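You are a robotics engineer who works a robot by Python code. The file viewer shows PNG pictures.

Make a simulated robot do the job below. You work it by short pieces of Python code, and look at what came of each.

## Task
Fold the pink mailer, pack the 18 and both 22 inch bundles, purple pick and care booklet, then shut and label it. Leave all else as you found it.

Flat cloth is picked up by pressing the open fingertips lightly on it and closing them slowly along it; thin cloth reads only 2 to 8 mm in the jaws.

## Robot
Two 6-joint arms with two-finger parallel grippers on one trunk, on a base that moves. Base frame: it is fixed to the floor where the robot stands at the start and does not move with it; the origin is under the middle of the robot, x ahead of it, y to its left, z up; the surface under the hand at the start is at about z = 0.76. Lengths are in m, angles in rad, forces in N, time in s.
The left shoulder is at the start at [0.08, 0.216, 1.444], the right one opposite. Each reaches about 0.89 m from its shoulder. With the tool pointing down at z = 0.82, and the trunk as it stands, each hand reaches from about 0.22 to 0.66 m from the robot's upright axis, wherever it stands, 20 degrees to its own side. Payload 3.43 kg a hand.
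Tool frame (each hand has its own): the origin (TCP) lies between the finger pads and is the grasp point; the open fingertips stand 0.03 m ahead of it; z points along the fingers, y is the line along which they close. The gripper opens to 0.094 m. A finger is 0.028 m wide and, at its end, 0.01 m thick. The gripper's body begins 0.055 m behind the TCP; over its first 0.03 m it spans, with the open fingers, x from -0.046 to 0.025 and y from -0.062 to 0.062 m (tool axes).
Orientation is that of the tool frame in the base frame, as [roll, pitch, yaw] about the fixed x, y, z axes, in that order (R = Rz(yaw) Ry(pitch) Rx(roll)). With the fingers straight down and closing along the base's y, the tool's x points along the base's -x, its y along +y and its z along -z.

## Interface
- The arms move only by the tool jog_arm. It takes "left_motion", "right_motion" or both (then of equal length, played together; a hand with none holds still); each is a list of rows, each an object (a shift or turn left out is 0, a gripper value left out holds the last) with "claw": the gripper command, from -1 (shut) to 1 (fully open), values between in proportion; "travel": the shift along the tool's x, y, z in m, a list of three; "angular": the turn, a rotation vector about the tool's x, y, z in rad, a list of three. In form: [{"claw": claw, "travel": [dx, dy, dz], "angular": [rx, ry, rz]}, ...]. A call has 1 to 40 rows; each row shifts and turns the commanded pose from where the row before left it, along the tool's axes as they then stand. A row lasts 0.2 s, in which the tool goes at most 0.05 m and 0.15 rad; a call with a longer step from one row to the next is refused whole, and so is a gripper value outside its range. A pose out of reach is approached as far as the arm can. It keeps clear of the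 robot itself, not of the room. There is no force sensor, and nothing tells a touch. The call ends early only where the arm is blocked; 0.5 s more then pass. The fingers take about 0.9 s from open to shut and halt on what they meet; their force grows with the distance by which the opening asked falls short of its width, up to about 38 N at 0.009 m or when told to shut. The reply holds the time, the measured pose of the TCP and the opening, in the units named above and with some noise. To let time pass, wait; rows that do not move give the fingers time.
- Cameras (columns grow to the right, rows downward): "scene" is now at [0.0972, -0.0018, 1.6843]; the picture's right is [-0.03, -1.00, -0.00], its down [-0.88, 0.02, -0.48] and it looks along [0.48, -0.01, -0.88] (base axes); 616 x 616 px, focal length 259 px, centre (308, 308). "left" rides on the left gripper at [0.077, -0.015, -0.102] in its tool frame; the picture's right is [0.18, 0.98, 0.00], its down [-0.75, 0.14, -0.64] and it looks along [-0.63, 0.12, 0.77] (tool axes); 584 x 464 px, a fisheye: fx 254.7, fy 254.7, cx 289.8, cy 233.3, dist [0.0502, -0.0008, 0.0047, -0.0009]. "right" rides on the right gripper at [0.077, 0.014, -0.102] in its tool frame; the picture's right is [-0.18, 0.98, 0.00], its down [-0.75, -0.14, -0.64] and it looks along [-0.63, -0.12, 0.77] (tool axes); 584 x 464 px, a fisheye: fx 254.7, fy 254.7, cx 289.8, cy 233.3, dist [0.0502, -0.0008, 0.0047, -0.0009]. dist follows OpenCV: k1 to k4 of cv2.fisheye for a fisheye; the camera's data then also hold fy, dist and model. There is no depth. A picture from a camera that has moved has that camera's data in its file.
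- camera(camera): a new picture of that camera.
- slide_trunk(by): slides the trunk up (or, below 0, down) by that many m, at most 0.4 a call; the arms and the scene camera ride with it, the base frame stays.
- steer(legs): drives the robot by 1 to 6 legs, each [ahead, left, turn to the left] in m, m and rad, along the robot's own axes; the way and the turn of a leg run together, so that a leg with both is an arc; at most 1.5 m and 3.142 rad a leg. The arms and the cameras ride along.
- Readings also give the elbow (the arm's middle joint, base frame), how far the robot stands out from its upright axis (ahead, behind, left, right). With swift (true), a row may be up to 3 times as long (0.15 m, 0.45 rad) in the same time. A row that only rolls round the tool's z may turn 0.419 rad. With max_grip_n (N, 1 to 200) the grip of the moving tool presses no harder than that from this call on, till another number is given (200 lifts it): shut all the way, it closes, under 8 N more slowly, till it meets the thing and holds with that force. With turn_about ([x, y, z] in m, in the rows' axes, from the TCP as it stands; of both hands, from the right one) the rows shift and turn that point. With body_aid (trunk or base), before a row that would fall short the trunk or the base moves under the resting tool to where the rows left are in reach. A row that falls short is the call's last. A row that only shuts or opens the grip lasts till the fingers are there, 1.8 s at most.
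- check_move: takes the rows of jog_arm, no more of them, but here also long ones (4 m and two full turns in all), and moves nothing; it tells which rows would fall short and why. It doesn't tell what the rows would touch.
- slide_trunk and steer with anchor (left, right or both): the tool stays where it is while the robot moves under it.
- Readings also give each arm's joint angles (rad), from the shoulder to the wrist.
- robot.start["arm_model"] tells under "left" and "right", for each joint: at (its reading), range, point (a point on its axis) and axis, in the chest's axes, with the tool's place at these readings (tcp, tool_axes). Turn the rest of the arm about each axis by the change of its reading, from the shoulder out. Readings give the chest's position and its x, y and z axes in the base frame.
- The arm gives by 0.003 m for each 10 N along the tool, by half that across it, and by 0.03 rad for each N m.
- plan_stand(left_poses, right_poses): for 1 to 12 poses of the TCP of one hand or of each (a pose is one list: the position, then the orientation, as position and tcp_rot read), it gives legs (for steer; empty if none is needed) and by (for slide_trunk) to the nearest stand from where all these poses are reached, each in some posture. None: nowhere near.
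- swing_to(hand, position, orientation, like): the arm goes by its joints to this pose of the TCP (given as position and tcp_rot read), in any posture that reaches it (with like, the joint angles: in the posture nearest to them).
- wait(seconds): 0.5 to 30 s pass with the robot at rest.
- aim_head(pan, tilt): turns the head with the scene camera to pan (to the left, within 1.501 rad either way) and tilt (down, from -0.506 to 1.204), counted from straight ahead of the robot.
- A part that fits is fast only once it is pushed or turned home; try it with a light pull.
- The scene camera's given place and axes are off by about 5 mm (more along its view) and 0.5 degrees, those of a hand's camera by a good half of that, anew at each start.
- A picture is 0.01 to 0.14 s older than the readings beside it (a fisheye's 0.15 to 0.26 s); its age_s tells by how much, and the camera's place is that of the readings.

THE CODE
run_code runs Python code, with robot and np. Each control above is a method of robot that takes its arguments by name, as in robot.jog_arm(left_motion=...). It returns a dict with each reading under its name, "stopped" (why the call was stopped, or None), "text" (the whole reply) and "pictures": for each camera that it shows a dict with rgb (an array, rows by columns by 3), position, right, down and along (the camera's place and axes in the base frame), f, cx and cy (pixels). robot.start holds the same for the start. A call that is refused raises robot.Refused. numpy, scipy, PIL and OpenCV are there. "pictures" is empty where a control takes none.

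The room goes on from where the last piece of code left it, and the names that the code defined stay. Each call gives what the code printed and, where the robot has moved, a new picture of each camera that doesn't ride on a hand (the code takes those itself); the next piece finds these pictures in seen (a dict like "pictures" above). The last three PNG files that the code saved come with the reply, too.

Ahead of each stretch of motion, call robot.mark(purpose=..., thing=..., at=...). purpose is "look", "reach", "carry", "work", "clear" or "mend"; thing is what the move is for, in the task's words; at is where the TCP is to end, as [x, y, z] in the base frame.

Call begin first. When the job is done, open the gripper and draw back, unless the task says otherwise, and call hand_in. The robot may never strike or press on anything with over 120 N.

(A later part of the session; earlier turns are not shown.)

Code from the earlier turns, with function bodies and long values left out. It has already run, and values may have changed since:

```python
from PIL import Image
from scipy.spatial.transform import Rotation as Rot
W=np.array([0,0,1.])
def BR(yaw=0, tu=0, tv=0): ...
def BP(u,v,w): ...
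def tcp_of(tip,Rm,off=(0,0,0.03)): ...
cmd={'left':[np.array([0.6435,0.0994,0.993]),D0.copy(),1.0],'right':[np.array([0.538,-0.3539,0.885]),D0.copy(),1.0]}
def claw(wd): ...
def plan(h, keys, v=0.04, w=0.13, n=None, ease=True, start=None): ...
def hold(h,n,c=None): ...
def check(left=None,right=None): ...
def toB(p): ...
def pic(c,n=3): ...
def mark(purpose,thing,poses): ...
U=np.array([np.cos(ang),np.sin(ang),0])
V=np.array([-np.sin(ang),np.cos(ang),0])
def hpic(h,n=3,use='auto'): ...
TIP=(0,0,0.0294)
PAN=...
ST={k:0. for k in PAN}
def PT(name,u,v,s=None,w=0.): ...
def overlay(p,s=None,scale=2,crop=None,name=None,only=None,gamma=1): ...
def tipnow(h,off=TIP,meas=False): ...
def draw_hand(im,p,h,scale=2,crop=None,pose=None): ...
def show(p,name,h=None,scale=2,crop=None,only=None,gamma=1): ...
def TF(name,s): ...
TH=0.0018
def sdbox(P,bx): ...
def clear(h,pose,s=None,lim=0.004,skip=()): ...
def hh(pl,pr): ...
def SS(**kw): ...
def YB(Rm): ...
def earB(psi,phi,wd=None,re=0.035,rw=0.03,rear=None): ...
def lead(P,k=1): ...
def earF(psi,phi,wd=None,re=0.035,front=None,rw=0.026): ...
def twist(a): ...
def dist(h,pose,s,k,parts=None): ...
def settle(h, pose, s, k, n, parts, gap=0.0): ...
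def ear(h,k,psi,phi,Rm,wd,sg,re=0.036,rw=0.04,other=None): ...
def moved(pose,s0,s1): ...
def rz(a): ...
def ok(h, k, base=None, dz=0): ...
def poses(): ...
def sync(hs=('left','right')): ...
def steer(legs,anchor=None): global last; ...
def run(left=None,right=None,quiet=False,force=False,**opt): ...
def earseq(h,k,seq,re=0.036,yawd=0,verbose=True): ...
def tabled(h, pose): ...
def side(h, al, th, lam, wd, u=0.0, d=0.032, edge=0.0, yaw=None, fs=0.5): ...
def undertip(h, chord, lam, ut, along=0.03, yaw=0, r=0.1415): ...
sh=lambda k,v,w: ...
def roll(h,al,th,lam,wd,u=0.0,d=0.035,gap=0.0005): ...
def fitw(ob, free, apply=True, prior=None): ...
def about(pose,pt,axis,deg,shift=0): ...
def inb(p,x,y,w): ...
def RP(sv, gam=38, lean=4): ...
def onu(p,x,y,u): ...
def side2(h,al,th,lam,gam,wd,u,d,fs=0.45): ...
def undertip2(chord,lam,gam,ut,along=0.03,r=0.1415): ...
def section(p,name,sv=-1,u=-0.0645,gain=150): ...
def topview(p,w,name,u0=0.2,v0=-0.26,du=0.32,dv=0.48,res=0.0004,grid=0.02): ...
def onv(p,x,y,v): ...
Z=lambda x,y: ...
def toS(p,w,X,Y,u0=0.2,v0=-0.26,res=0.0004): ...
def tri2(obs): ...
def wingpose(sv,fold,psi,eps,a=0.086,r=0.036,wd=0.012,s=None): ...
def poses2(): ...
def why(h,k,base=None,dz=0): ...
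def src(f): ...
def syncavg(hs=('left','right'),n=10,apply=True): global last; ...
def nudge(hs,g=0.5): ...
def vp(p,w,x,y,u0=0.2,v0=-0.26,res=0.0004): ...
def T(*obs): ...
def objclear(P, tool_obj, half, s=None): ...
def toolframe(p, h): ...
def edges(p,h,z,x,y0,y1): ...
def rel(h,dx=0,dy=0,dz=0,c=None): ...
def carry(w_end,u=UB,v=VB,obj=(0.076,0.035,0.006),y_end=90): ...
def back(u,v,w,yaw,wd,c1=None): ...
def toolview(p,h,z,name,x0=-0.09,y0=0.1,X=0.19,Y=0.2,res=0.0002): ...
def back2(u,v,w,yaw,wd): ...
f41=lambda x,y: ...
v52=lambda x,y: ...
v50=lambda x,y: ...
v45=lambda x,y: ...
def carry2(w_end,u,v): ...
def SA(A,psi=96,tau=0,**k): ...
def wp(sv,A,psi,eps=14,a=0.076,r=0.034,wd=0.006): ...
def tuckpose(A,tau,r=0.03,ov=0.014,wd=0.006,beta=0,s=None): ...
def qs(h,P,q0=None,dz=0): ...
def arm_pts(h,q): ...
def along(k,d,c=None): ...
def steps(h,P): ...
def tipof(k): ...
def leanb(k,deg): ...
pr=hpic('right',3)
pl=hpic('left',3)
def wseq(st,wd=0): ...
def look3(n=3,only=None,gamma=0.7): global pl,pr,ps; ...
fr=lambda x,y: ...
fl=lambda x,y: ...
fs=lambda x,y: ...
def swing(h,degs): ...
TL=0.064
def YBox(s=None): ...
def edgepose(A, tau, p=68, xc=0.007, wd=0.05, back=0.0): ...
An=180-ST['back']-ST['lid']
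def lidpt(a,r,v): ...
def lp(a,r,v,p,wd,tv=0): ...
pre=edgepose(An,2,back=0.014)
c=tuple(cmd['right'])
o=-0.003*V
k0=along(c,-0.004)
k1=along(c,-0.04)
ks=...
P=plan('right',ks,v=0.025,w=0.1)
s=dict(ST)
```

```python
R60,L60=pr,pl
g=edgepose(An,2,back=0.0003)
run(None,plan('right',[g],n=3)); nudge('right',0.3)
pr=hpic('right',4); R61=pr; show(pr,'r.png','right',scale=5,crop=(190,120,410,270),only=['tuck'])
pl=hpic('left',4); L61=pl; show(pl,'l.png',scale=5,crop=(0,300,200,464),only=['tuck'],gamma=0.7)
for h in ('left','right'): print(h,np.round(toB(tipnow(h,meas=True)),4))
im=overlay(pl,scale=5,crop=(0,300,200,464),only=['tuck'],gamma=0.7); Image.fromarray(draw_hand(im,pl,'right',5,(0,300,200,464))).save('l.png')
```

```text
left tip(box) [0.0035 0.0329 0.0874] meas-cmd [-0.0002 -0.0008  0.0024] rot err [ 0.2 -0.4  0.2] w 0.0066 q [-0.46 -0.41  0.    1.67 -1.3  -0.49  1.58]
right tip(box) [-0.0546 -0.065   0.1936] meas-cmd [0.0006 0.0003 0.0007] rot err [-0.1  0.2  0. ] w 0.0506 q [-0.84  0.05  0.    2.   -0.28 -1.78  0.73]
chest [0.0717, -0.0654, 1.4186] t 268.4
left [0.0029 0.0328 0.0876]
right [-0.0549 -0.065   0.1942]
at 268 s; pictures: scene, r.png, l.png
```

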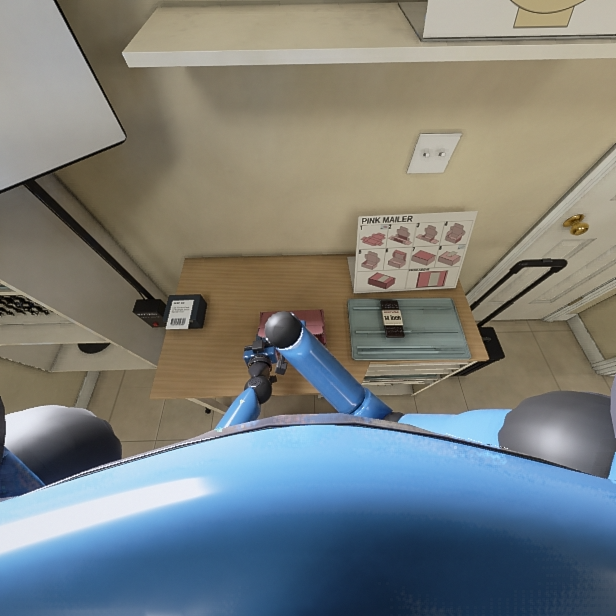

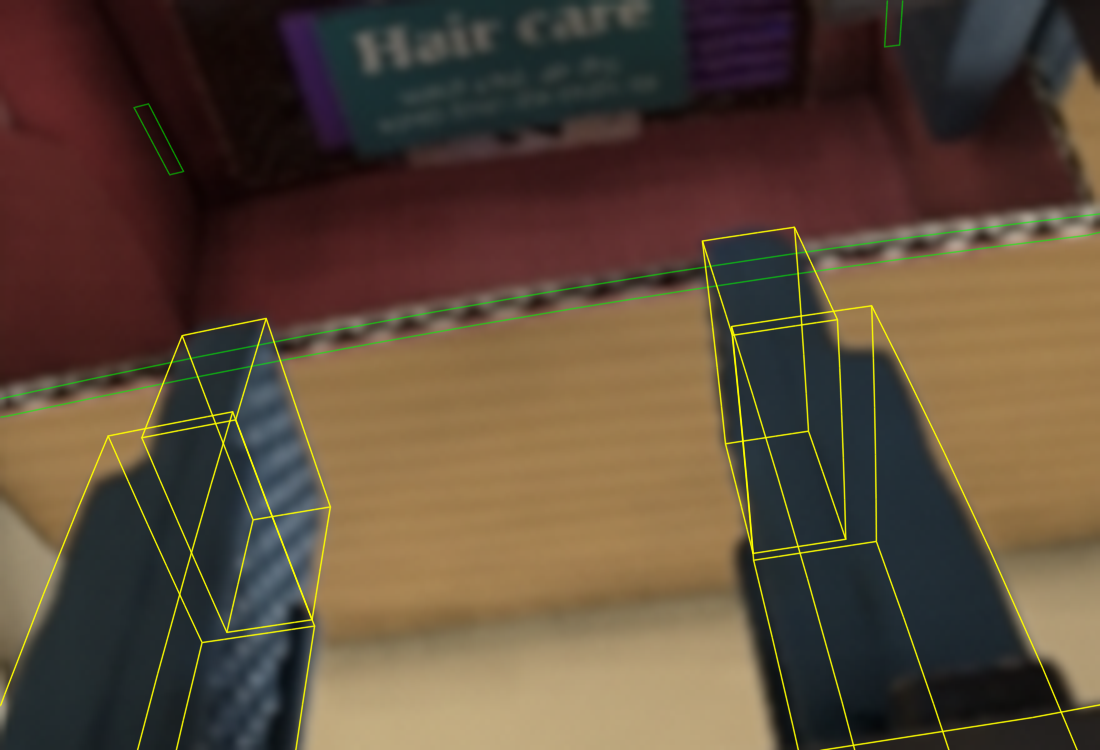

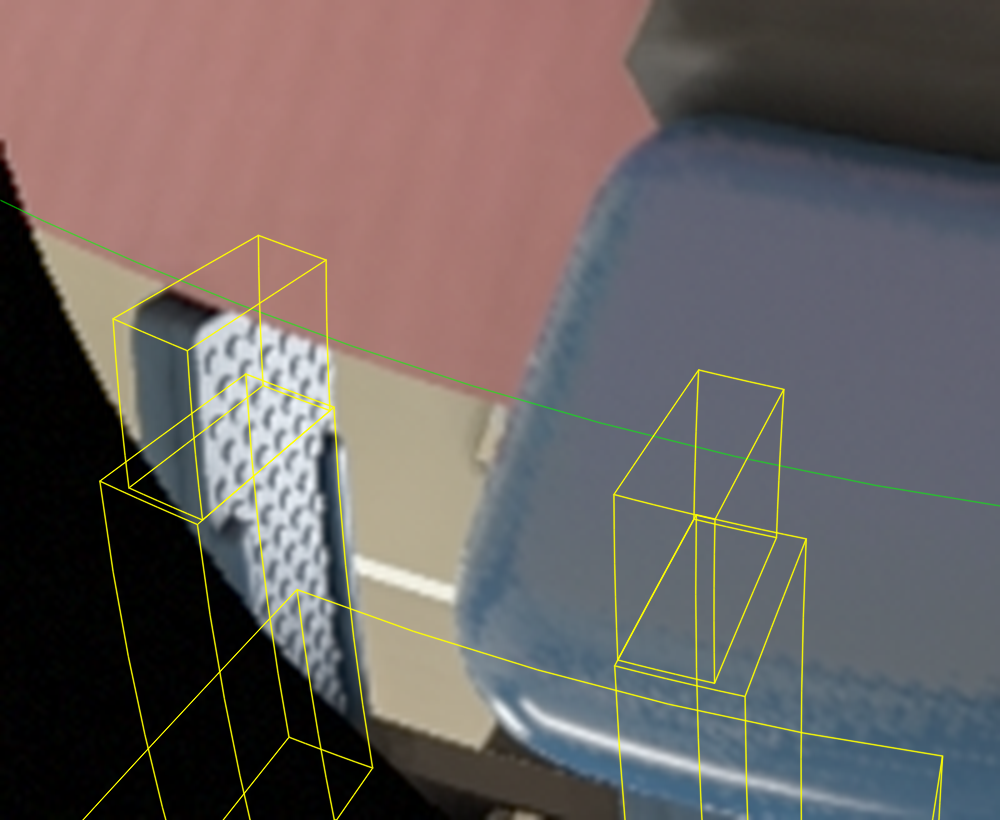

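```python
cL=tuple(cmd['left'])
robot.mark(purpose='clear',thing='left wing of the lid',at=[float(x) for x in along(cL,-0.04)[0]])
k=rel('right',0.0015,0,0.0004)
run(hold('left',2,-1)[:1]+hold('left',3,claw(0.026)),[k]*4)
look3(4,only=['front','wL','wR','lid','tuck'])
show(pr,'s0.png','right',scale=5,crop=(190,120,410,270),only=['tuck'])
```

```text
left tip(box) [0.0038 0.0332 0.0839] meas-cmd [ 0.0002 -0.0004 -0.0009] rot err [0.2 0.1 0.2] w 0.0265 q [-0.45 -0.4   0.    1.66 -1.29 -0.49  1.57]
right tip(box) [-0.0554 -0.0643  0.1923] meas-cmd [0.001  0.0009 0.0001] rot err [-0.1  0.1  0. ] w 0.0506 q [-0.85  0.04  0.    2.   -0.28 -1.78  0.73]
chest [0.072, -0.0654, 1.4186] t 270.3
at 270 s; pictures: scene, r.png, l.png, s0.png
```

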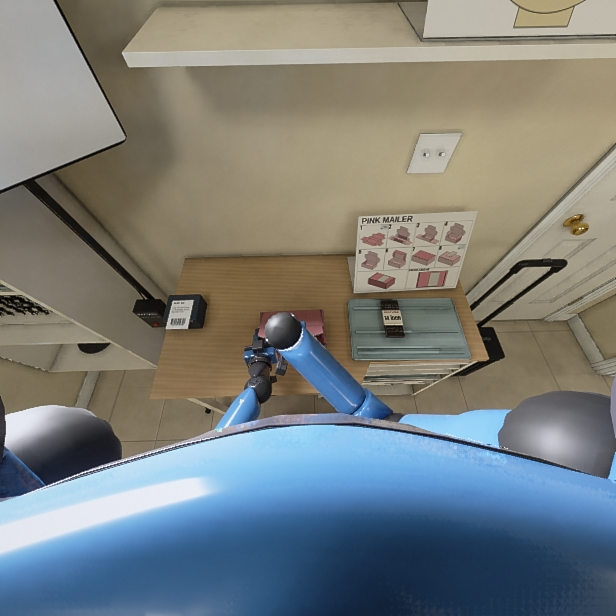

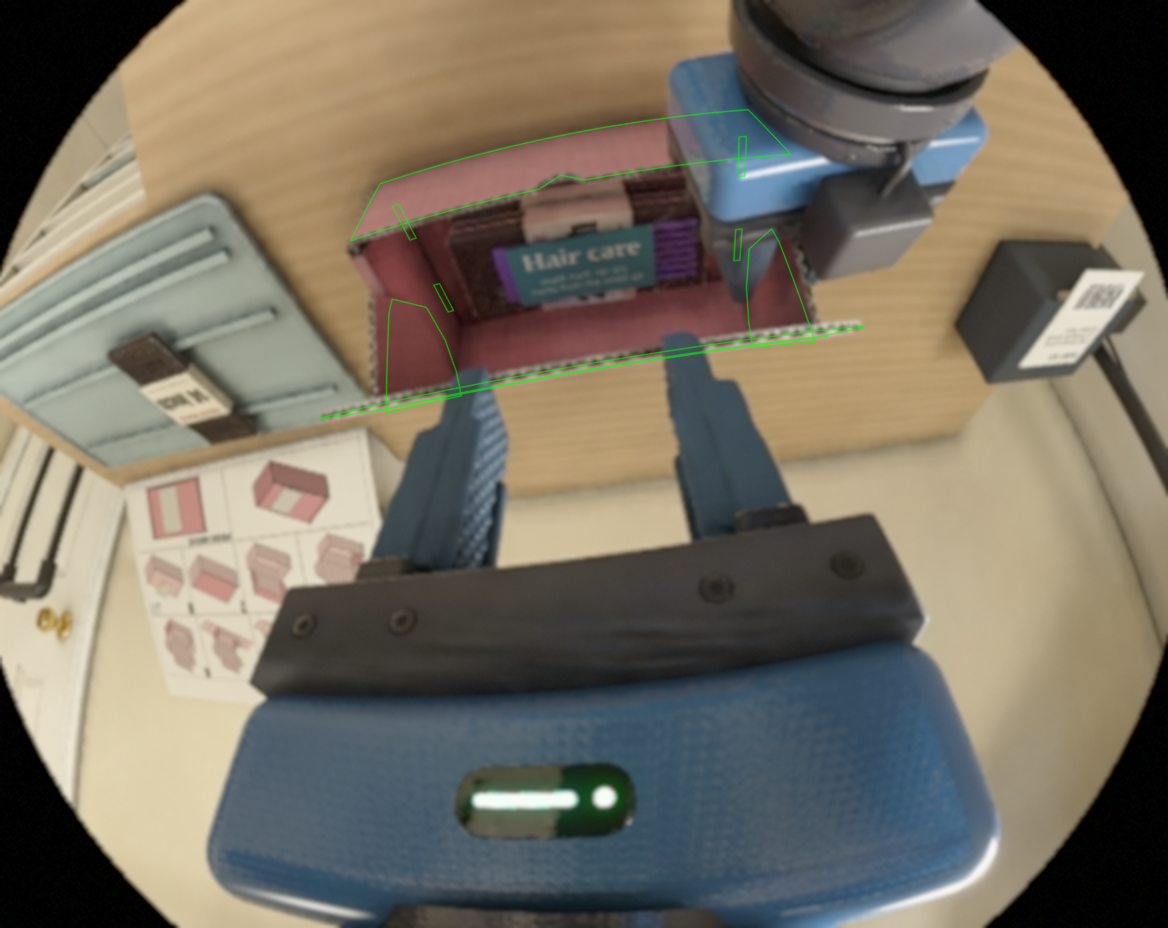

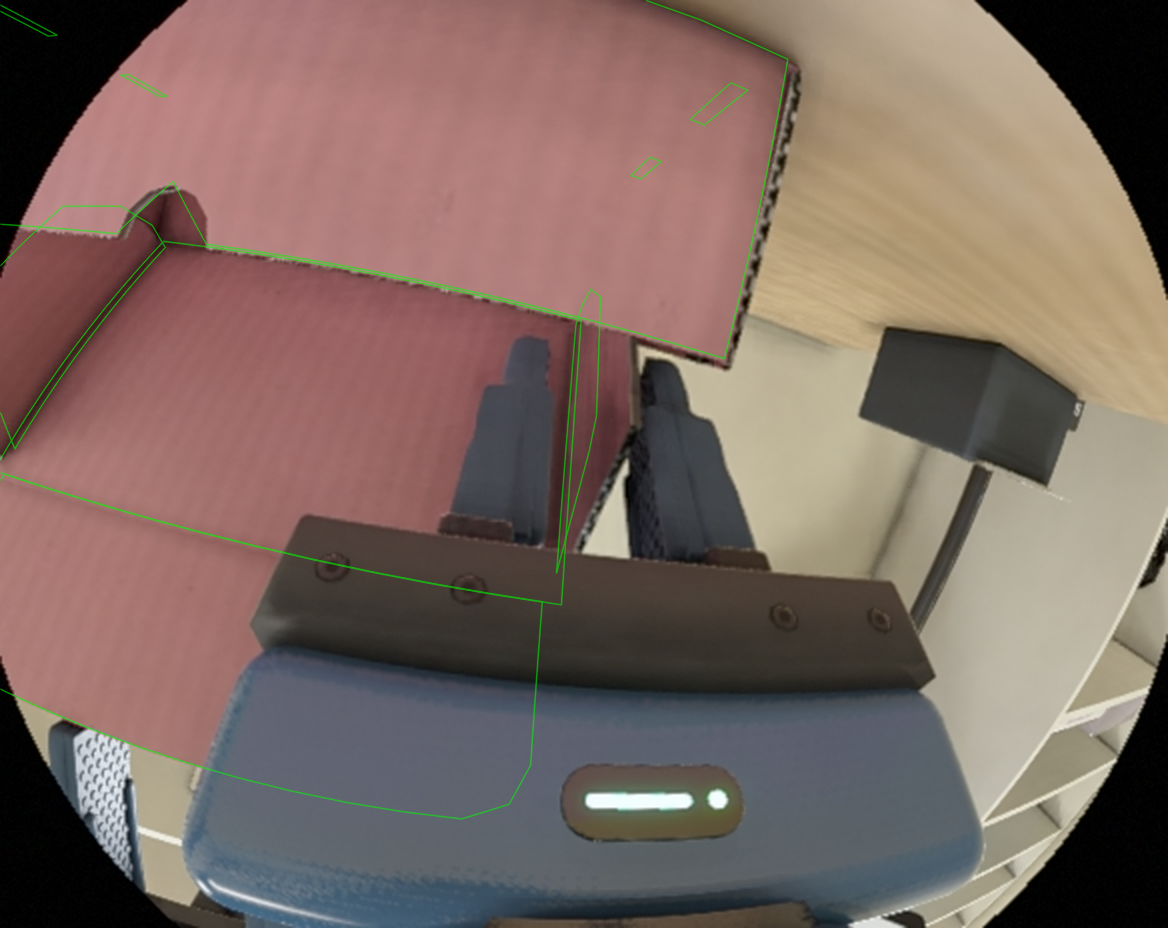

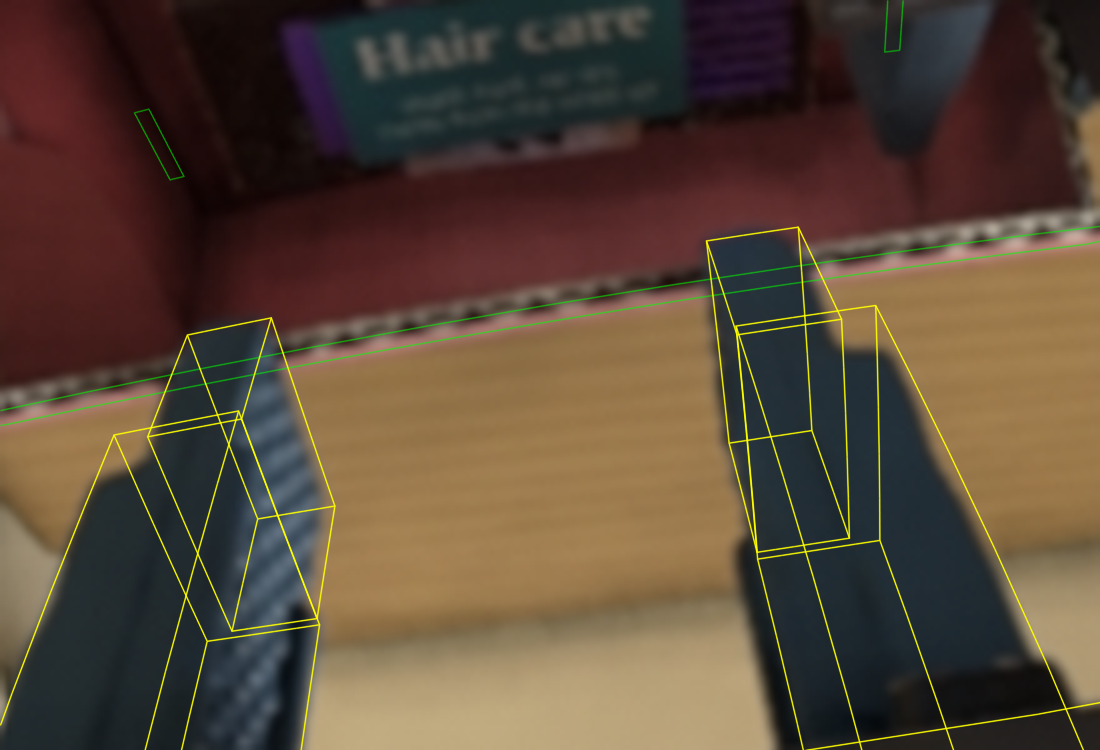

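```python
nudge('left',0.6); nudge('right',0.2)
ST.update(wL=87,wR=87,dv=-0.0638); ST['lid']+=0.3; ST['tuck']=2.5
Rs=YBox()@BR(-90,0,30)
k=(tcp_of(PT('base',0.085,0.0,None,0.03),Rs,TIP),Rs,-1)
nb=TF('base',ST)[0][:,0]
stop=settle('left',k,ST,'back',nb,['tip+','tip-','fin+','fin-'],0.0024+0.003)
print(np.round(toB(tipof(stop)),4),clear('left',stop,ST,0.012),tabled('left',stop))
c=tuple(cmd['left']); o=0.003*V; k0=along(c,-0.004); k1=along(c,-0.042)
Ra=Rot.from_matrix([k1[1],Rs]); from scipy.spatial.transform import Slerp
sl=Slerp([0,1],Ra); print(np.degrees((Ra[0].inv()*Ra[1]).magnitude()))
def kk(u,v,w,f,wd): Rm=sl(f).as_matrix(); return (tcp_of(BP(u,v,w),Rm,TIP),Rm,claw(wd))
tb=toB(tipof(stop))
ks=[(k0[0]+o+0.001*W,k0[1],k0[2]),(k1[0]+o,k1[1],k1[2]),kk(-0.035,0.075,0.108,0.12,0.02),kk(0.04,0.085,0.115,0.55,0.005),kk(0.112,0.01,0.10,0.92,0),kk(tb[0]+0.008,tb[1]+0.012,0.055,1,0),stop]
P=plan('left',ks,v=0.03,w=0.13)
print(len(P),steps('left',P)); print([clear('left',q,ST,0.008) for q in P]); print([hh(q,tuple(cmd['right']))[0] for q in P]); print(check(P,None))
print([np.round(q,2)[3:].tolist() for q,e in qs('left',P)])
```

```text
[ 0.11   -0.0621  0.0304] {'back:tip-': 10.3, 'back:fin-': 5.4, 'lid:fin-': 5.1, 'lid:body': -0.9} (24.8, 'tip+')
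101.2294612817799
20 (np.float64(0.029), 0.124)
[{'wL:tip+': 6.8, 'oL:tip+': 7.9}, {}, {}, {}, {}, {}, {}, {}, {}, {}, {}, {}, {}, {}, {}, {}, {}, {}, {'lid:body': 6.2}, {'back:fin-': 5.4, 'lid:fin-': 5.1, 'lid:body': -0.9}]
[0.034, 0.036, 0.046, 0.066, 0.075, 0.08, 0.086, 0.091, 0.097, 0.102, 0.104, 0.105, 0.105, 0.106, 0.108, 0.108, 0.108, 0.107, 0.103, 0.101]
left hand would fall short: row 4, 5, 6, 7 (row 4: the arm can't take that pose from this posture; short by 0.009 m and 0.052 rad; another posture of the arm reaches the last pose; with body_aid the robot looks for a place from which the rows are in reach)
[[1.7, -1.28, -0.5, 1.57], [1.76, -1.29, -0.57, 1.6], [1.83, -1.14, -0.36, 1.34], [1.87, 0.22, -0.19, -0.21], [1.9, 0.79, -0.41, -0.92], [1.9, 0.86, -0.63, -1.09], [1.9, 0.84, -0.81, -1.17], [1.87, 0.81, -0.96, -1.21], [1.84, 0.78, -1.09, -1.25], [1.79, 0.75, -1.2, -1.28], [1.73, 0.72, -1.3, -1.33], [1.66, 0.69, -1.37, -1.36], [1.57, 0.66, -1.44, -1.4], [1.48, 0.62, -1.49, -1.44], [1.36, 0.59, -1.52, -1.48], [1.25, 0.55, -1.52, -1.52], [1.13, 0.54, -1.48, -1.55], [1.01, 0.53, -1.41, -1.57], [0.93, 0.54, -1.34, -1.58], [0.9, 0.54, -1.31, -1.59]]
at 270 s; pictures: scene
```

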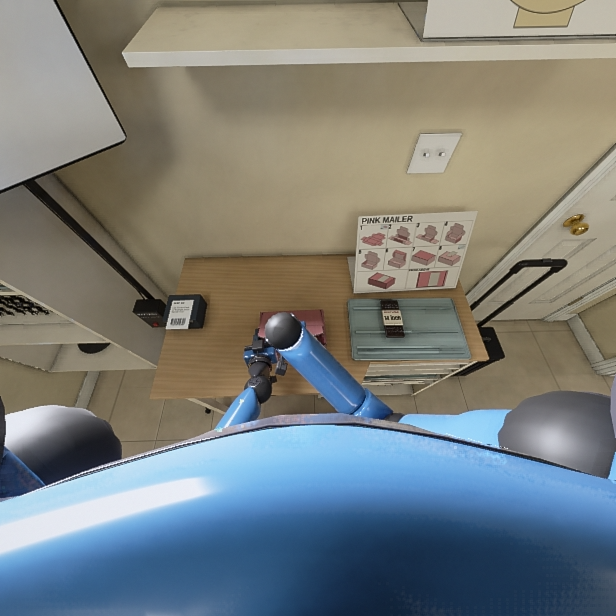

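```python
Rs=YBox()@BR(-90,2,24)
k=(tcp_of(PT('base',0.085,0.0,None,0.0555),Rs,TIP),Rs,-1)
stop=settle('left',k,ST,'back',nb,['tip+','tip-'],0.0024+0.003)
print(np.round(toB(tipof(stop)),4),clear('left',stop,ST,0.012))
R2=leanb(k1,-22)[1]
sl=Slerp([0,1],Rot.from_matrix([R2,Rs])); tb=toB(tipof(stop))
ks=[(k0[0]+o+0.001*W,k0[1],k0[2]),leanb((k1[0]+o,k1[1],k1[2]),-4),kk(-0.032,0.085,0.108,0.0,0.02),kk(0.04,0.095,0.115,0.5,0.005),kk(0.11,0.01,0.10,0.92,0),kk(tb[0]+0.007,tb[1]+0.008,0.072,1,0),stop]
P=plan('left',ks,v=0.03,w=0.12)
cl=[clear('left',q,ST,0.006) for q in P]
print(len(P),steps('left',P)); print(cl); print([hh(q,tuple(cmd['right']))[0] for q in P]); t=check(P,None); print(t)
print([np.round(q,2)[4:6].tolist() for q,e in qs('left',P)])
```

```text
[ 0.1052 -0.0622  0.0559] {'back:tip-': 5.4, 'back:fin-': 3.9, 'lid:tip-': 5.1, 'lid:fin-': 4.5}
22 (np.float64(0.03), 0.12)
[{}, {}, {}, {}, {}, {}, {}, {}, {}, {}, {}, {}, {}, {}, {}, {}, {}, {}, {}, {}, {}, {'back:tip-': 5.4, 'back:fin-': 3.9, 'lid:tip-': 5.1, 'lid:fin-': 4.5}]
[0.034, 0.033, 0.026, 0.035, 0.045, 0.055, 0.064, 0.072, 0.08, 0.087, 0.093, 0.098, 0.102, 0.103, 0.104, 0.104, 0.105, 0.106, 0.104, 0.102, 0.1, 0.095]
every row is in reach
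[[-1.27, -0.5], [-1.16, -0.58], [-0.82, -0.61], [-0.47, -0.68], [-0.19, -0.8], [0.02, -0.89], [0.16, -0.96], [0.27, -1.03], [0.34, -1.11], [0.4, -1.19], [0.44, -1.26], [0.47, -1.34], [0.48, -1.41], [0.48, -1.47], [0.48, -1.51], [0.47, -1.55], [0.46, -1.57], [0.44, -1.59], [0.43, -1.57], [0.42, -1.53], [0.42, -1.47], [0.42, -1.44]]
at 270 s; pictures: scene
```

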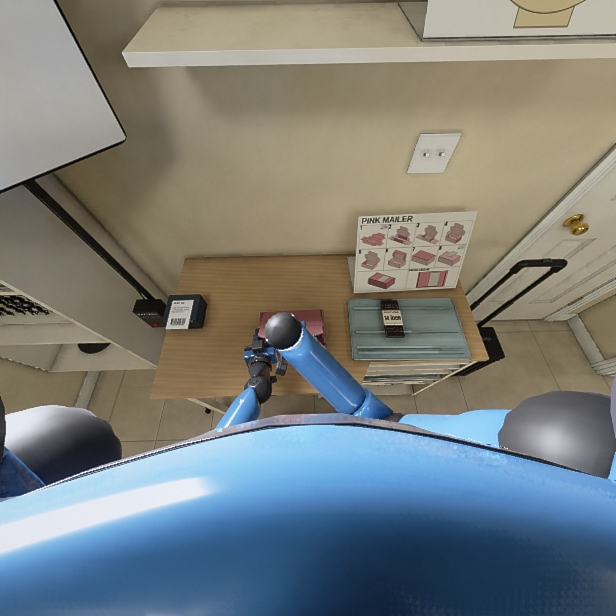

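```python
mark('reach','back wall of the pink mailer',P)
run(P,None); nudge('left',0.4)
look3(4,only=['front','back','wL','wR','lid','tuck'])
show(pl,'s0.png','left',scale=6,crop=(200,100,370,260),only=['back','lid'],gamma=0.7)
```

```text
left tip(box) [ 0.1056 -0.0647  0.0577] meas-cmd [ 0.0003 -0.0023  0.0023] rot err [ 0.2 -0.2  0.1] w 0.0 q [-0.14  0.41  0.    1.06  0.42 -1.44 -1.45]
right tip(box) [-0.0555 -0.0642  0.1924] meas-cmd [0.0006 0.0008 0.0002] rot err [-0.1  0.1  0.1] w 0.0506 q [-0.85  0.04  0.    2.   -0.28 -1.78  0.73]
chest [0.0719, -0.0653, 1.4186] t 275.1
at 275 s; pictures: scene, r.png, l.png, s0.png
```

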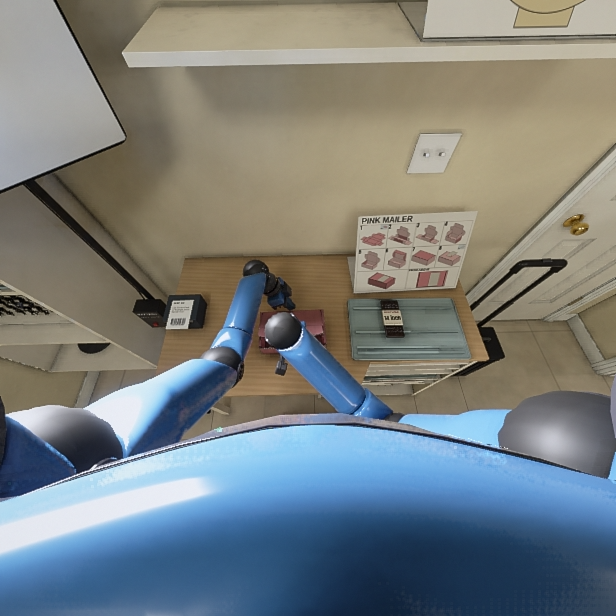

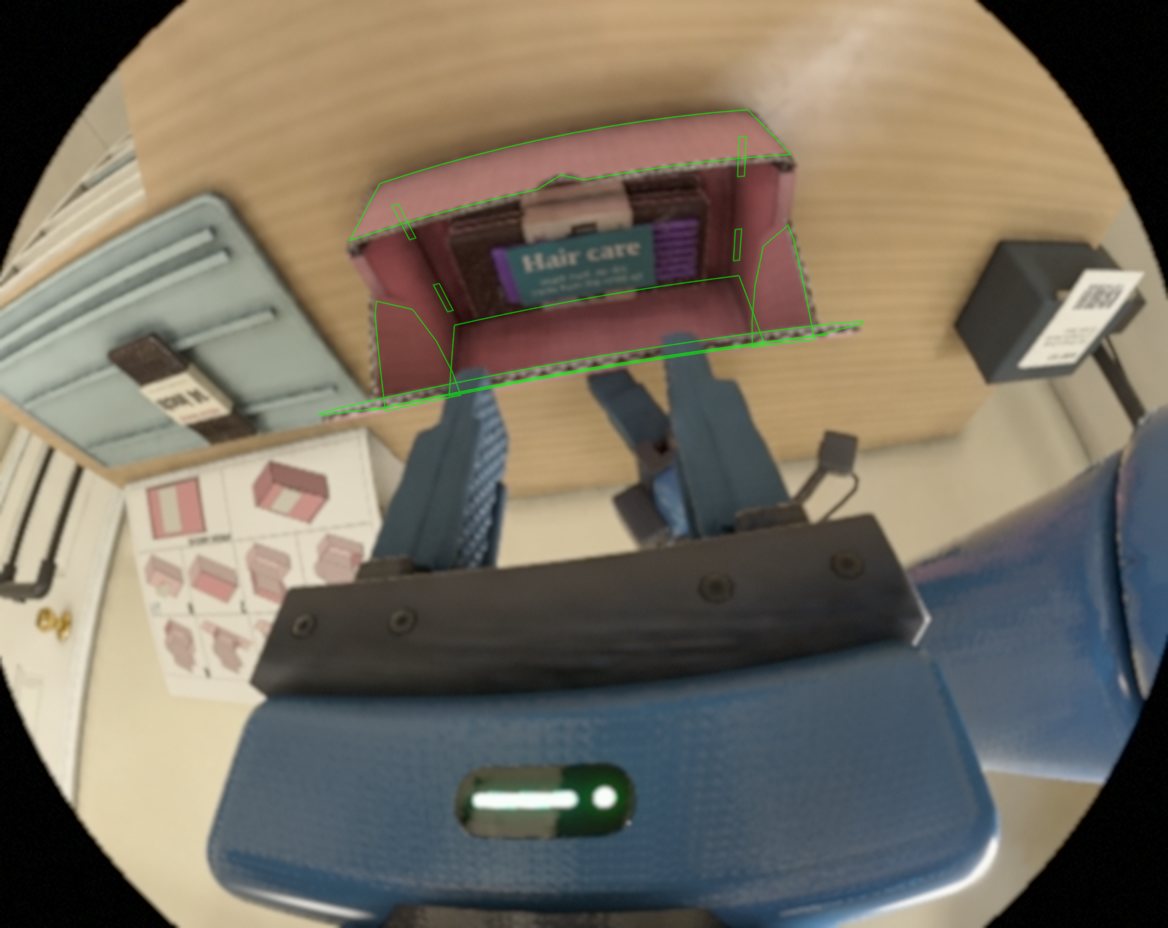

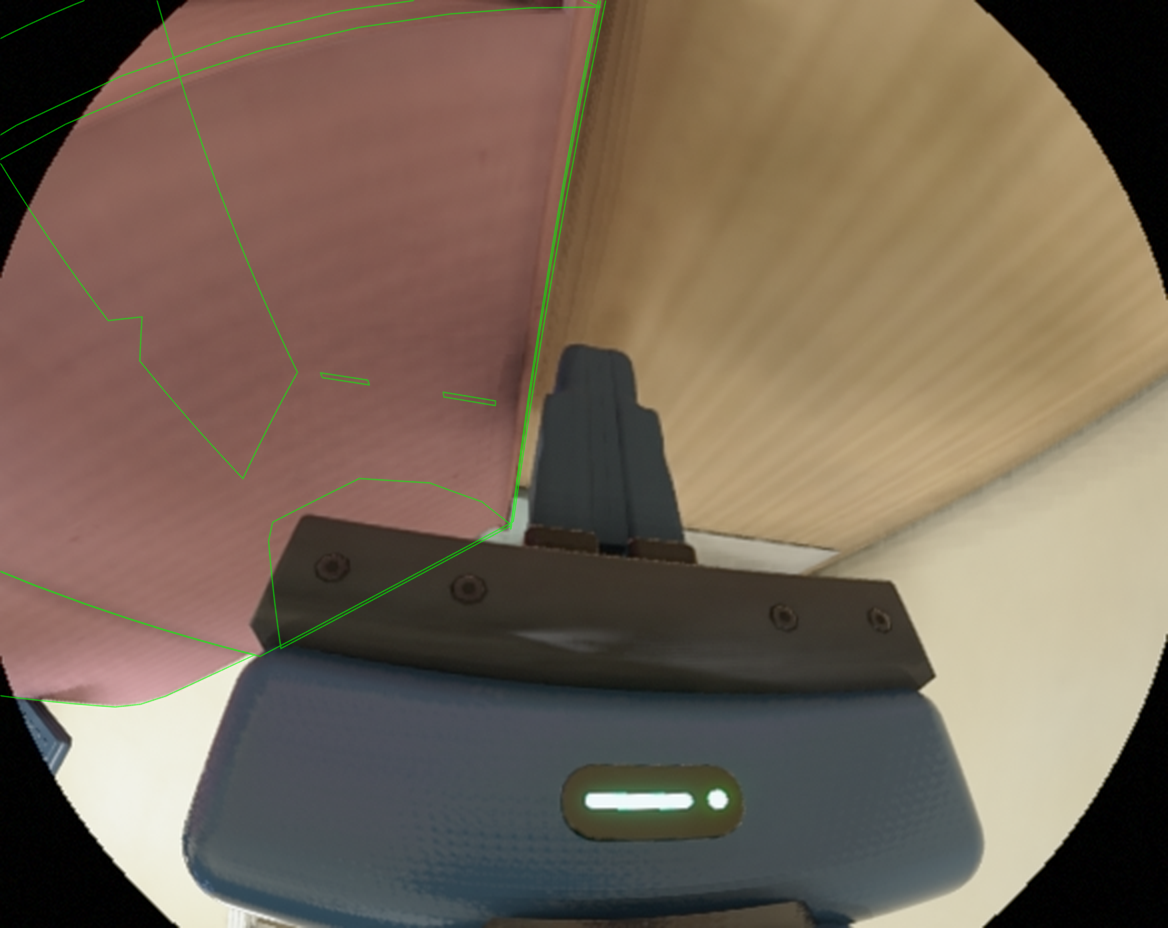

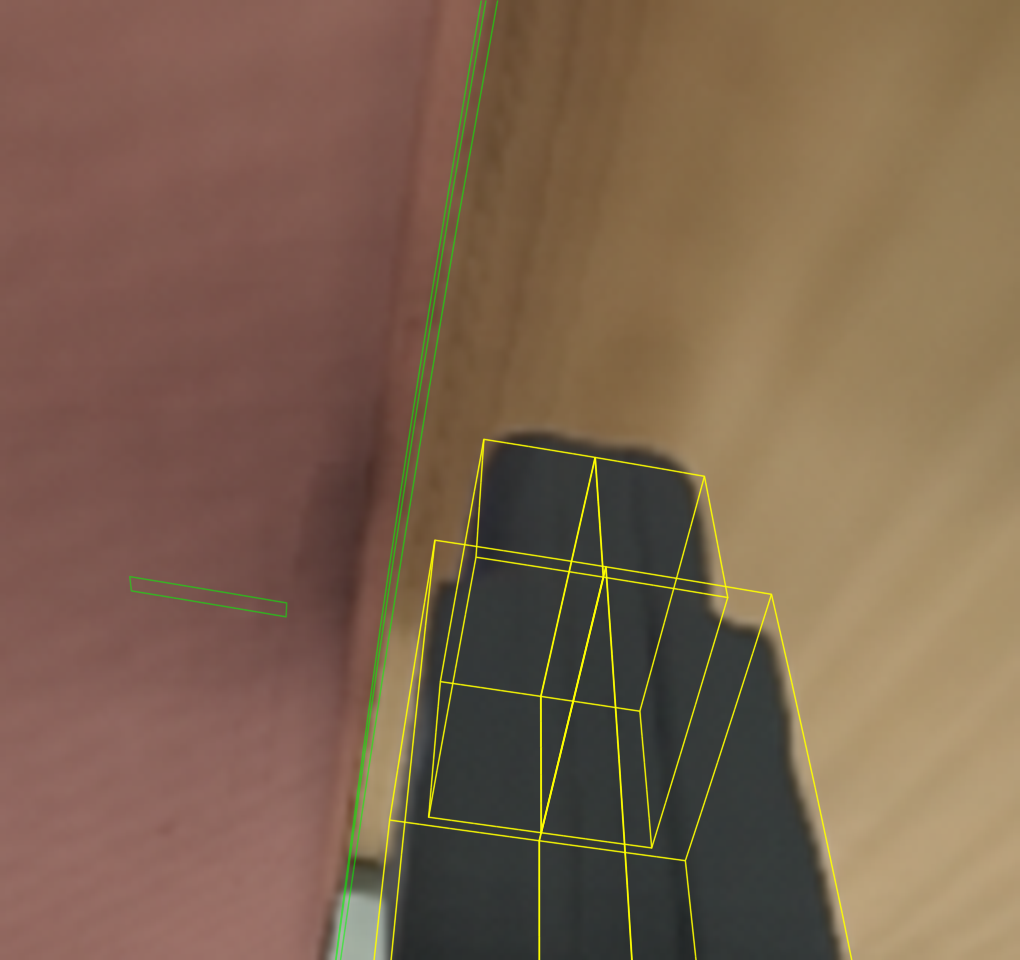

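```python
Anow=180-ST['back']-ST['lid']; tau0=ST['tuck']; print(Anow,tau0)
ref=edgepose(Anow,tau0,68,0.0075); D0=cmd['right'][0]-ref[0]; DR=cmd['right'][1]@ref[1].T; print(np.round(D0,4))
def tk(A,tau,p,e):
    k=edgepose(A,tau,p,0.0075); d=YBox()@(np.cos(np.radians(A+5))*U-np.sin(np.radians(A+5))*W)
    return (k[0]+D0+e*d,DR@k[1],k[2])
cl=cmd['left']; kL=(cl[0]-0.0042*nb-0.001*W,cl[1],-1)
L=plan('left',[kL],n=2)
st=[(39.1,7,67,0.0012),(38.7,14,65,0.0028),(38.2,22,63,0.0042),(37.7,30,62,0.005),(37.2,37,62,0.005),(37,40,62,0.005)]
Rr=hold('right',2)+[tk(*x) for x in st]
print(steps('right',Rr),[np.round(toB(tipof(q)),4).tolist() for q in Rr])
mark('work','tuck flap of the lid',[tk(24,100,88,0.004)])
run(L,Rr)
ST.update(SA(37,87,40))
look3(4,only=['front','back','wL','wR','lid','tuck'])
```

```text
39.44614177532206 2.5
[-0.0005  0.0002  0.0006]
(np.float64(0.012), 0.035) [[-0.0563, -0.065, 0.1928], [-0.0563, -0.065, 0.1928], [-0.059, -0.0651, 0.187], [-0.0625, -0.0651, 0.178], [-0.0655, -0.0652, 0.1674], [-0.0676, -0.0652, 0.1568], [-0.0687, -0.0652, 0.1476], [-0.0688, -0.0652, 0.1437]]
left tip(box) [ 0.1043 -0.0618  0.0568] meas-cmd [0.0026 0.0017 0.0015] rot err [ 0.1 -1.   0.4] w 0.0 q [-0.14  0.4   0.    1.08  0.42 -1.43 -1.45]
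right tip(box) [-0.073  -0.0645  0.1456] meas-cmd [-0.0041  0.0007  0.0026] rot err [-0.2  0.7  0.4] w 0.0504 q [-0.93 -0.06  0.    1.94 -0.37 -1.57  0.84]
chest [0.0699, -0.0654, 1.4181] t 277.2
at 277 s; pictures: scene, r.png, l.png, s0.png
```

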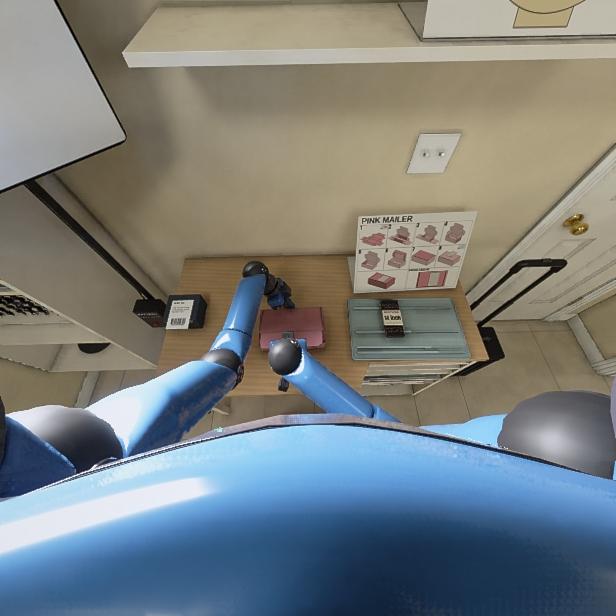

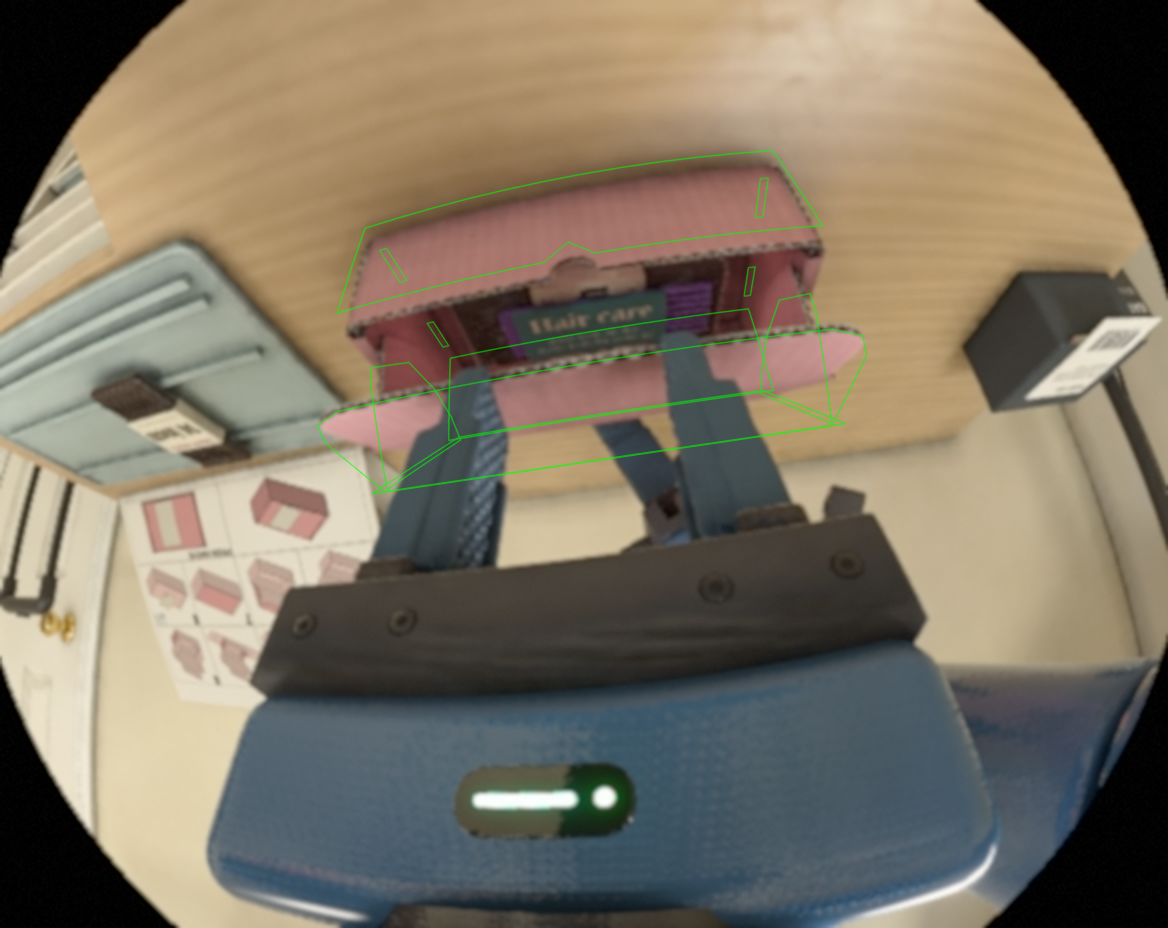

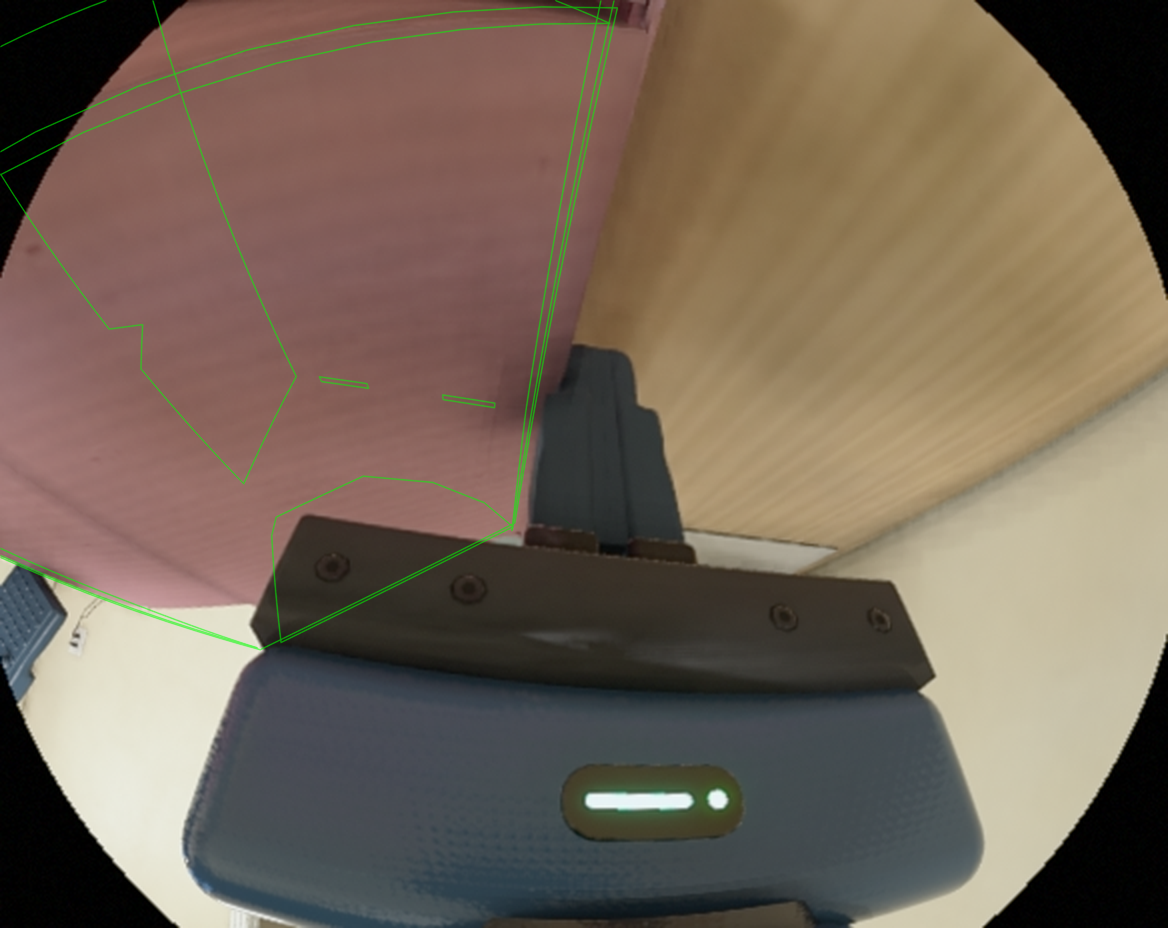

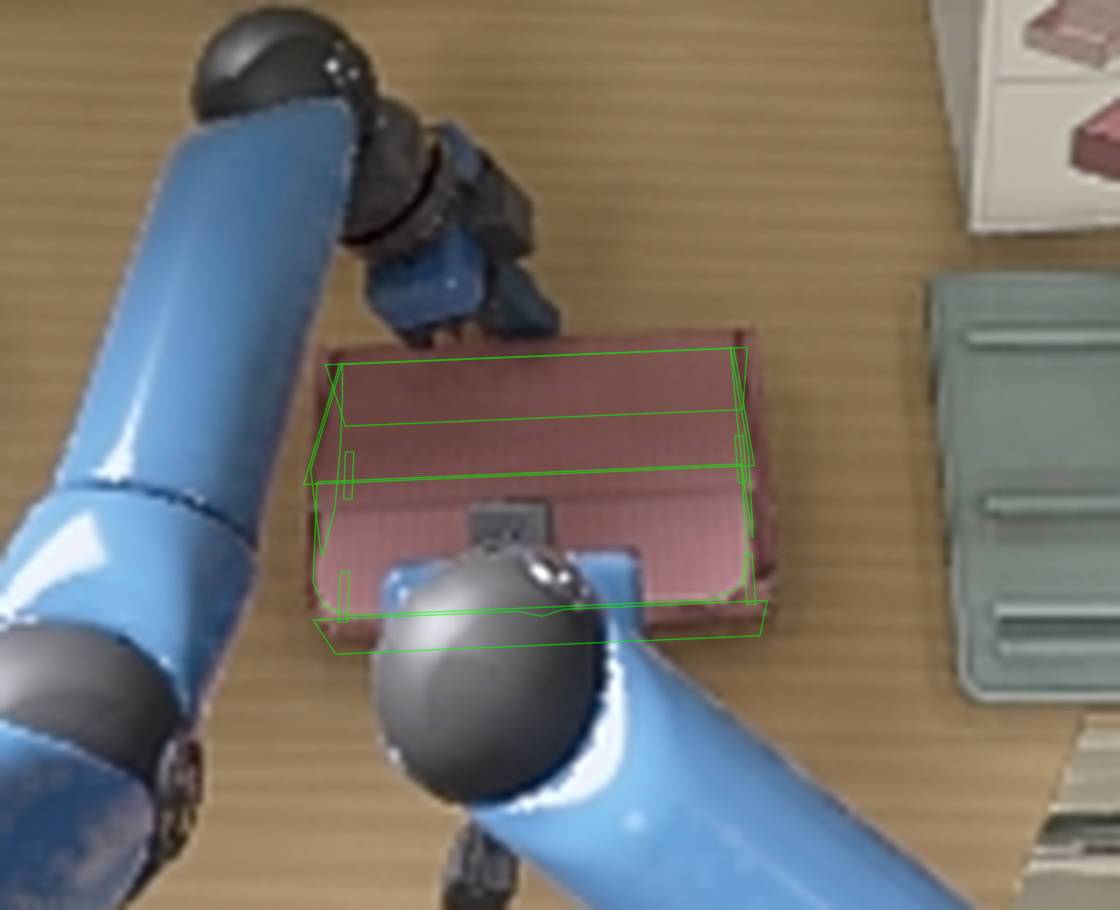

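```python
R62,L62,S62=pr,pl,ps
pl=hpic('left',8)
def enh(p,name,scale,crop,lo=2,hi=98):
    a=np.asarray(p['rgb']).astype(float)[crop[1]:crop[3],crop[0]:crop[2]]; l,h=np.percentile(a,[lo,hi]); a=np.clip((a-l)/(h-l),0,1)*255
    Image.fromarray(a.astype(np.uint8)).resize((int(a.shape[1]*scale),int(a.shape[0]*scale)),Image.LANCZOS).save(name)
enh(pl,'l.png',4,(200,0,400,290))
enh(R62,'r.png',4,(150,60,450,260))
enh(pic('scene',10),'s0.png',10,(245,285,345,365))
```

```text
at 277 s; pictures: l.png, r.png, s0.png
```

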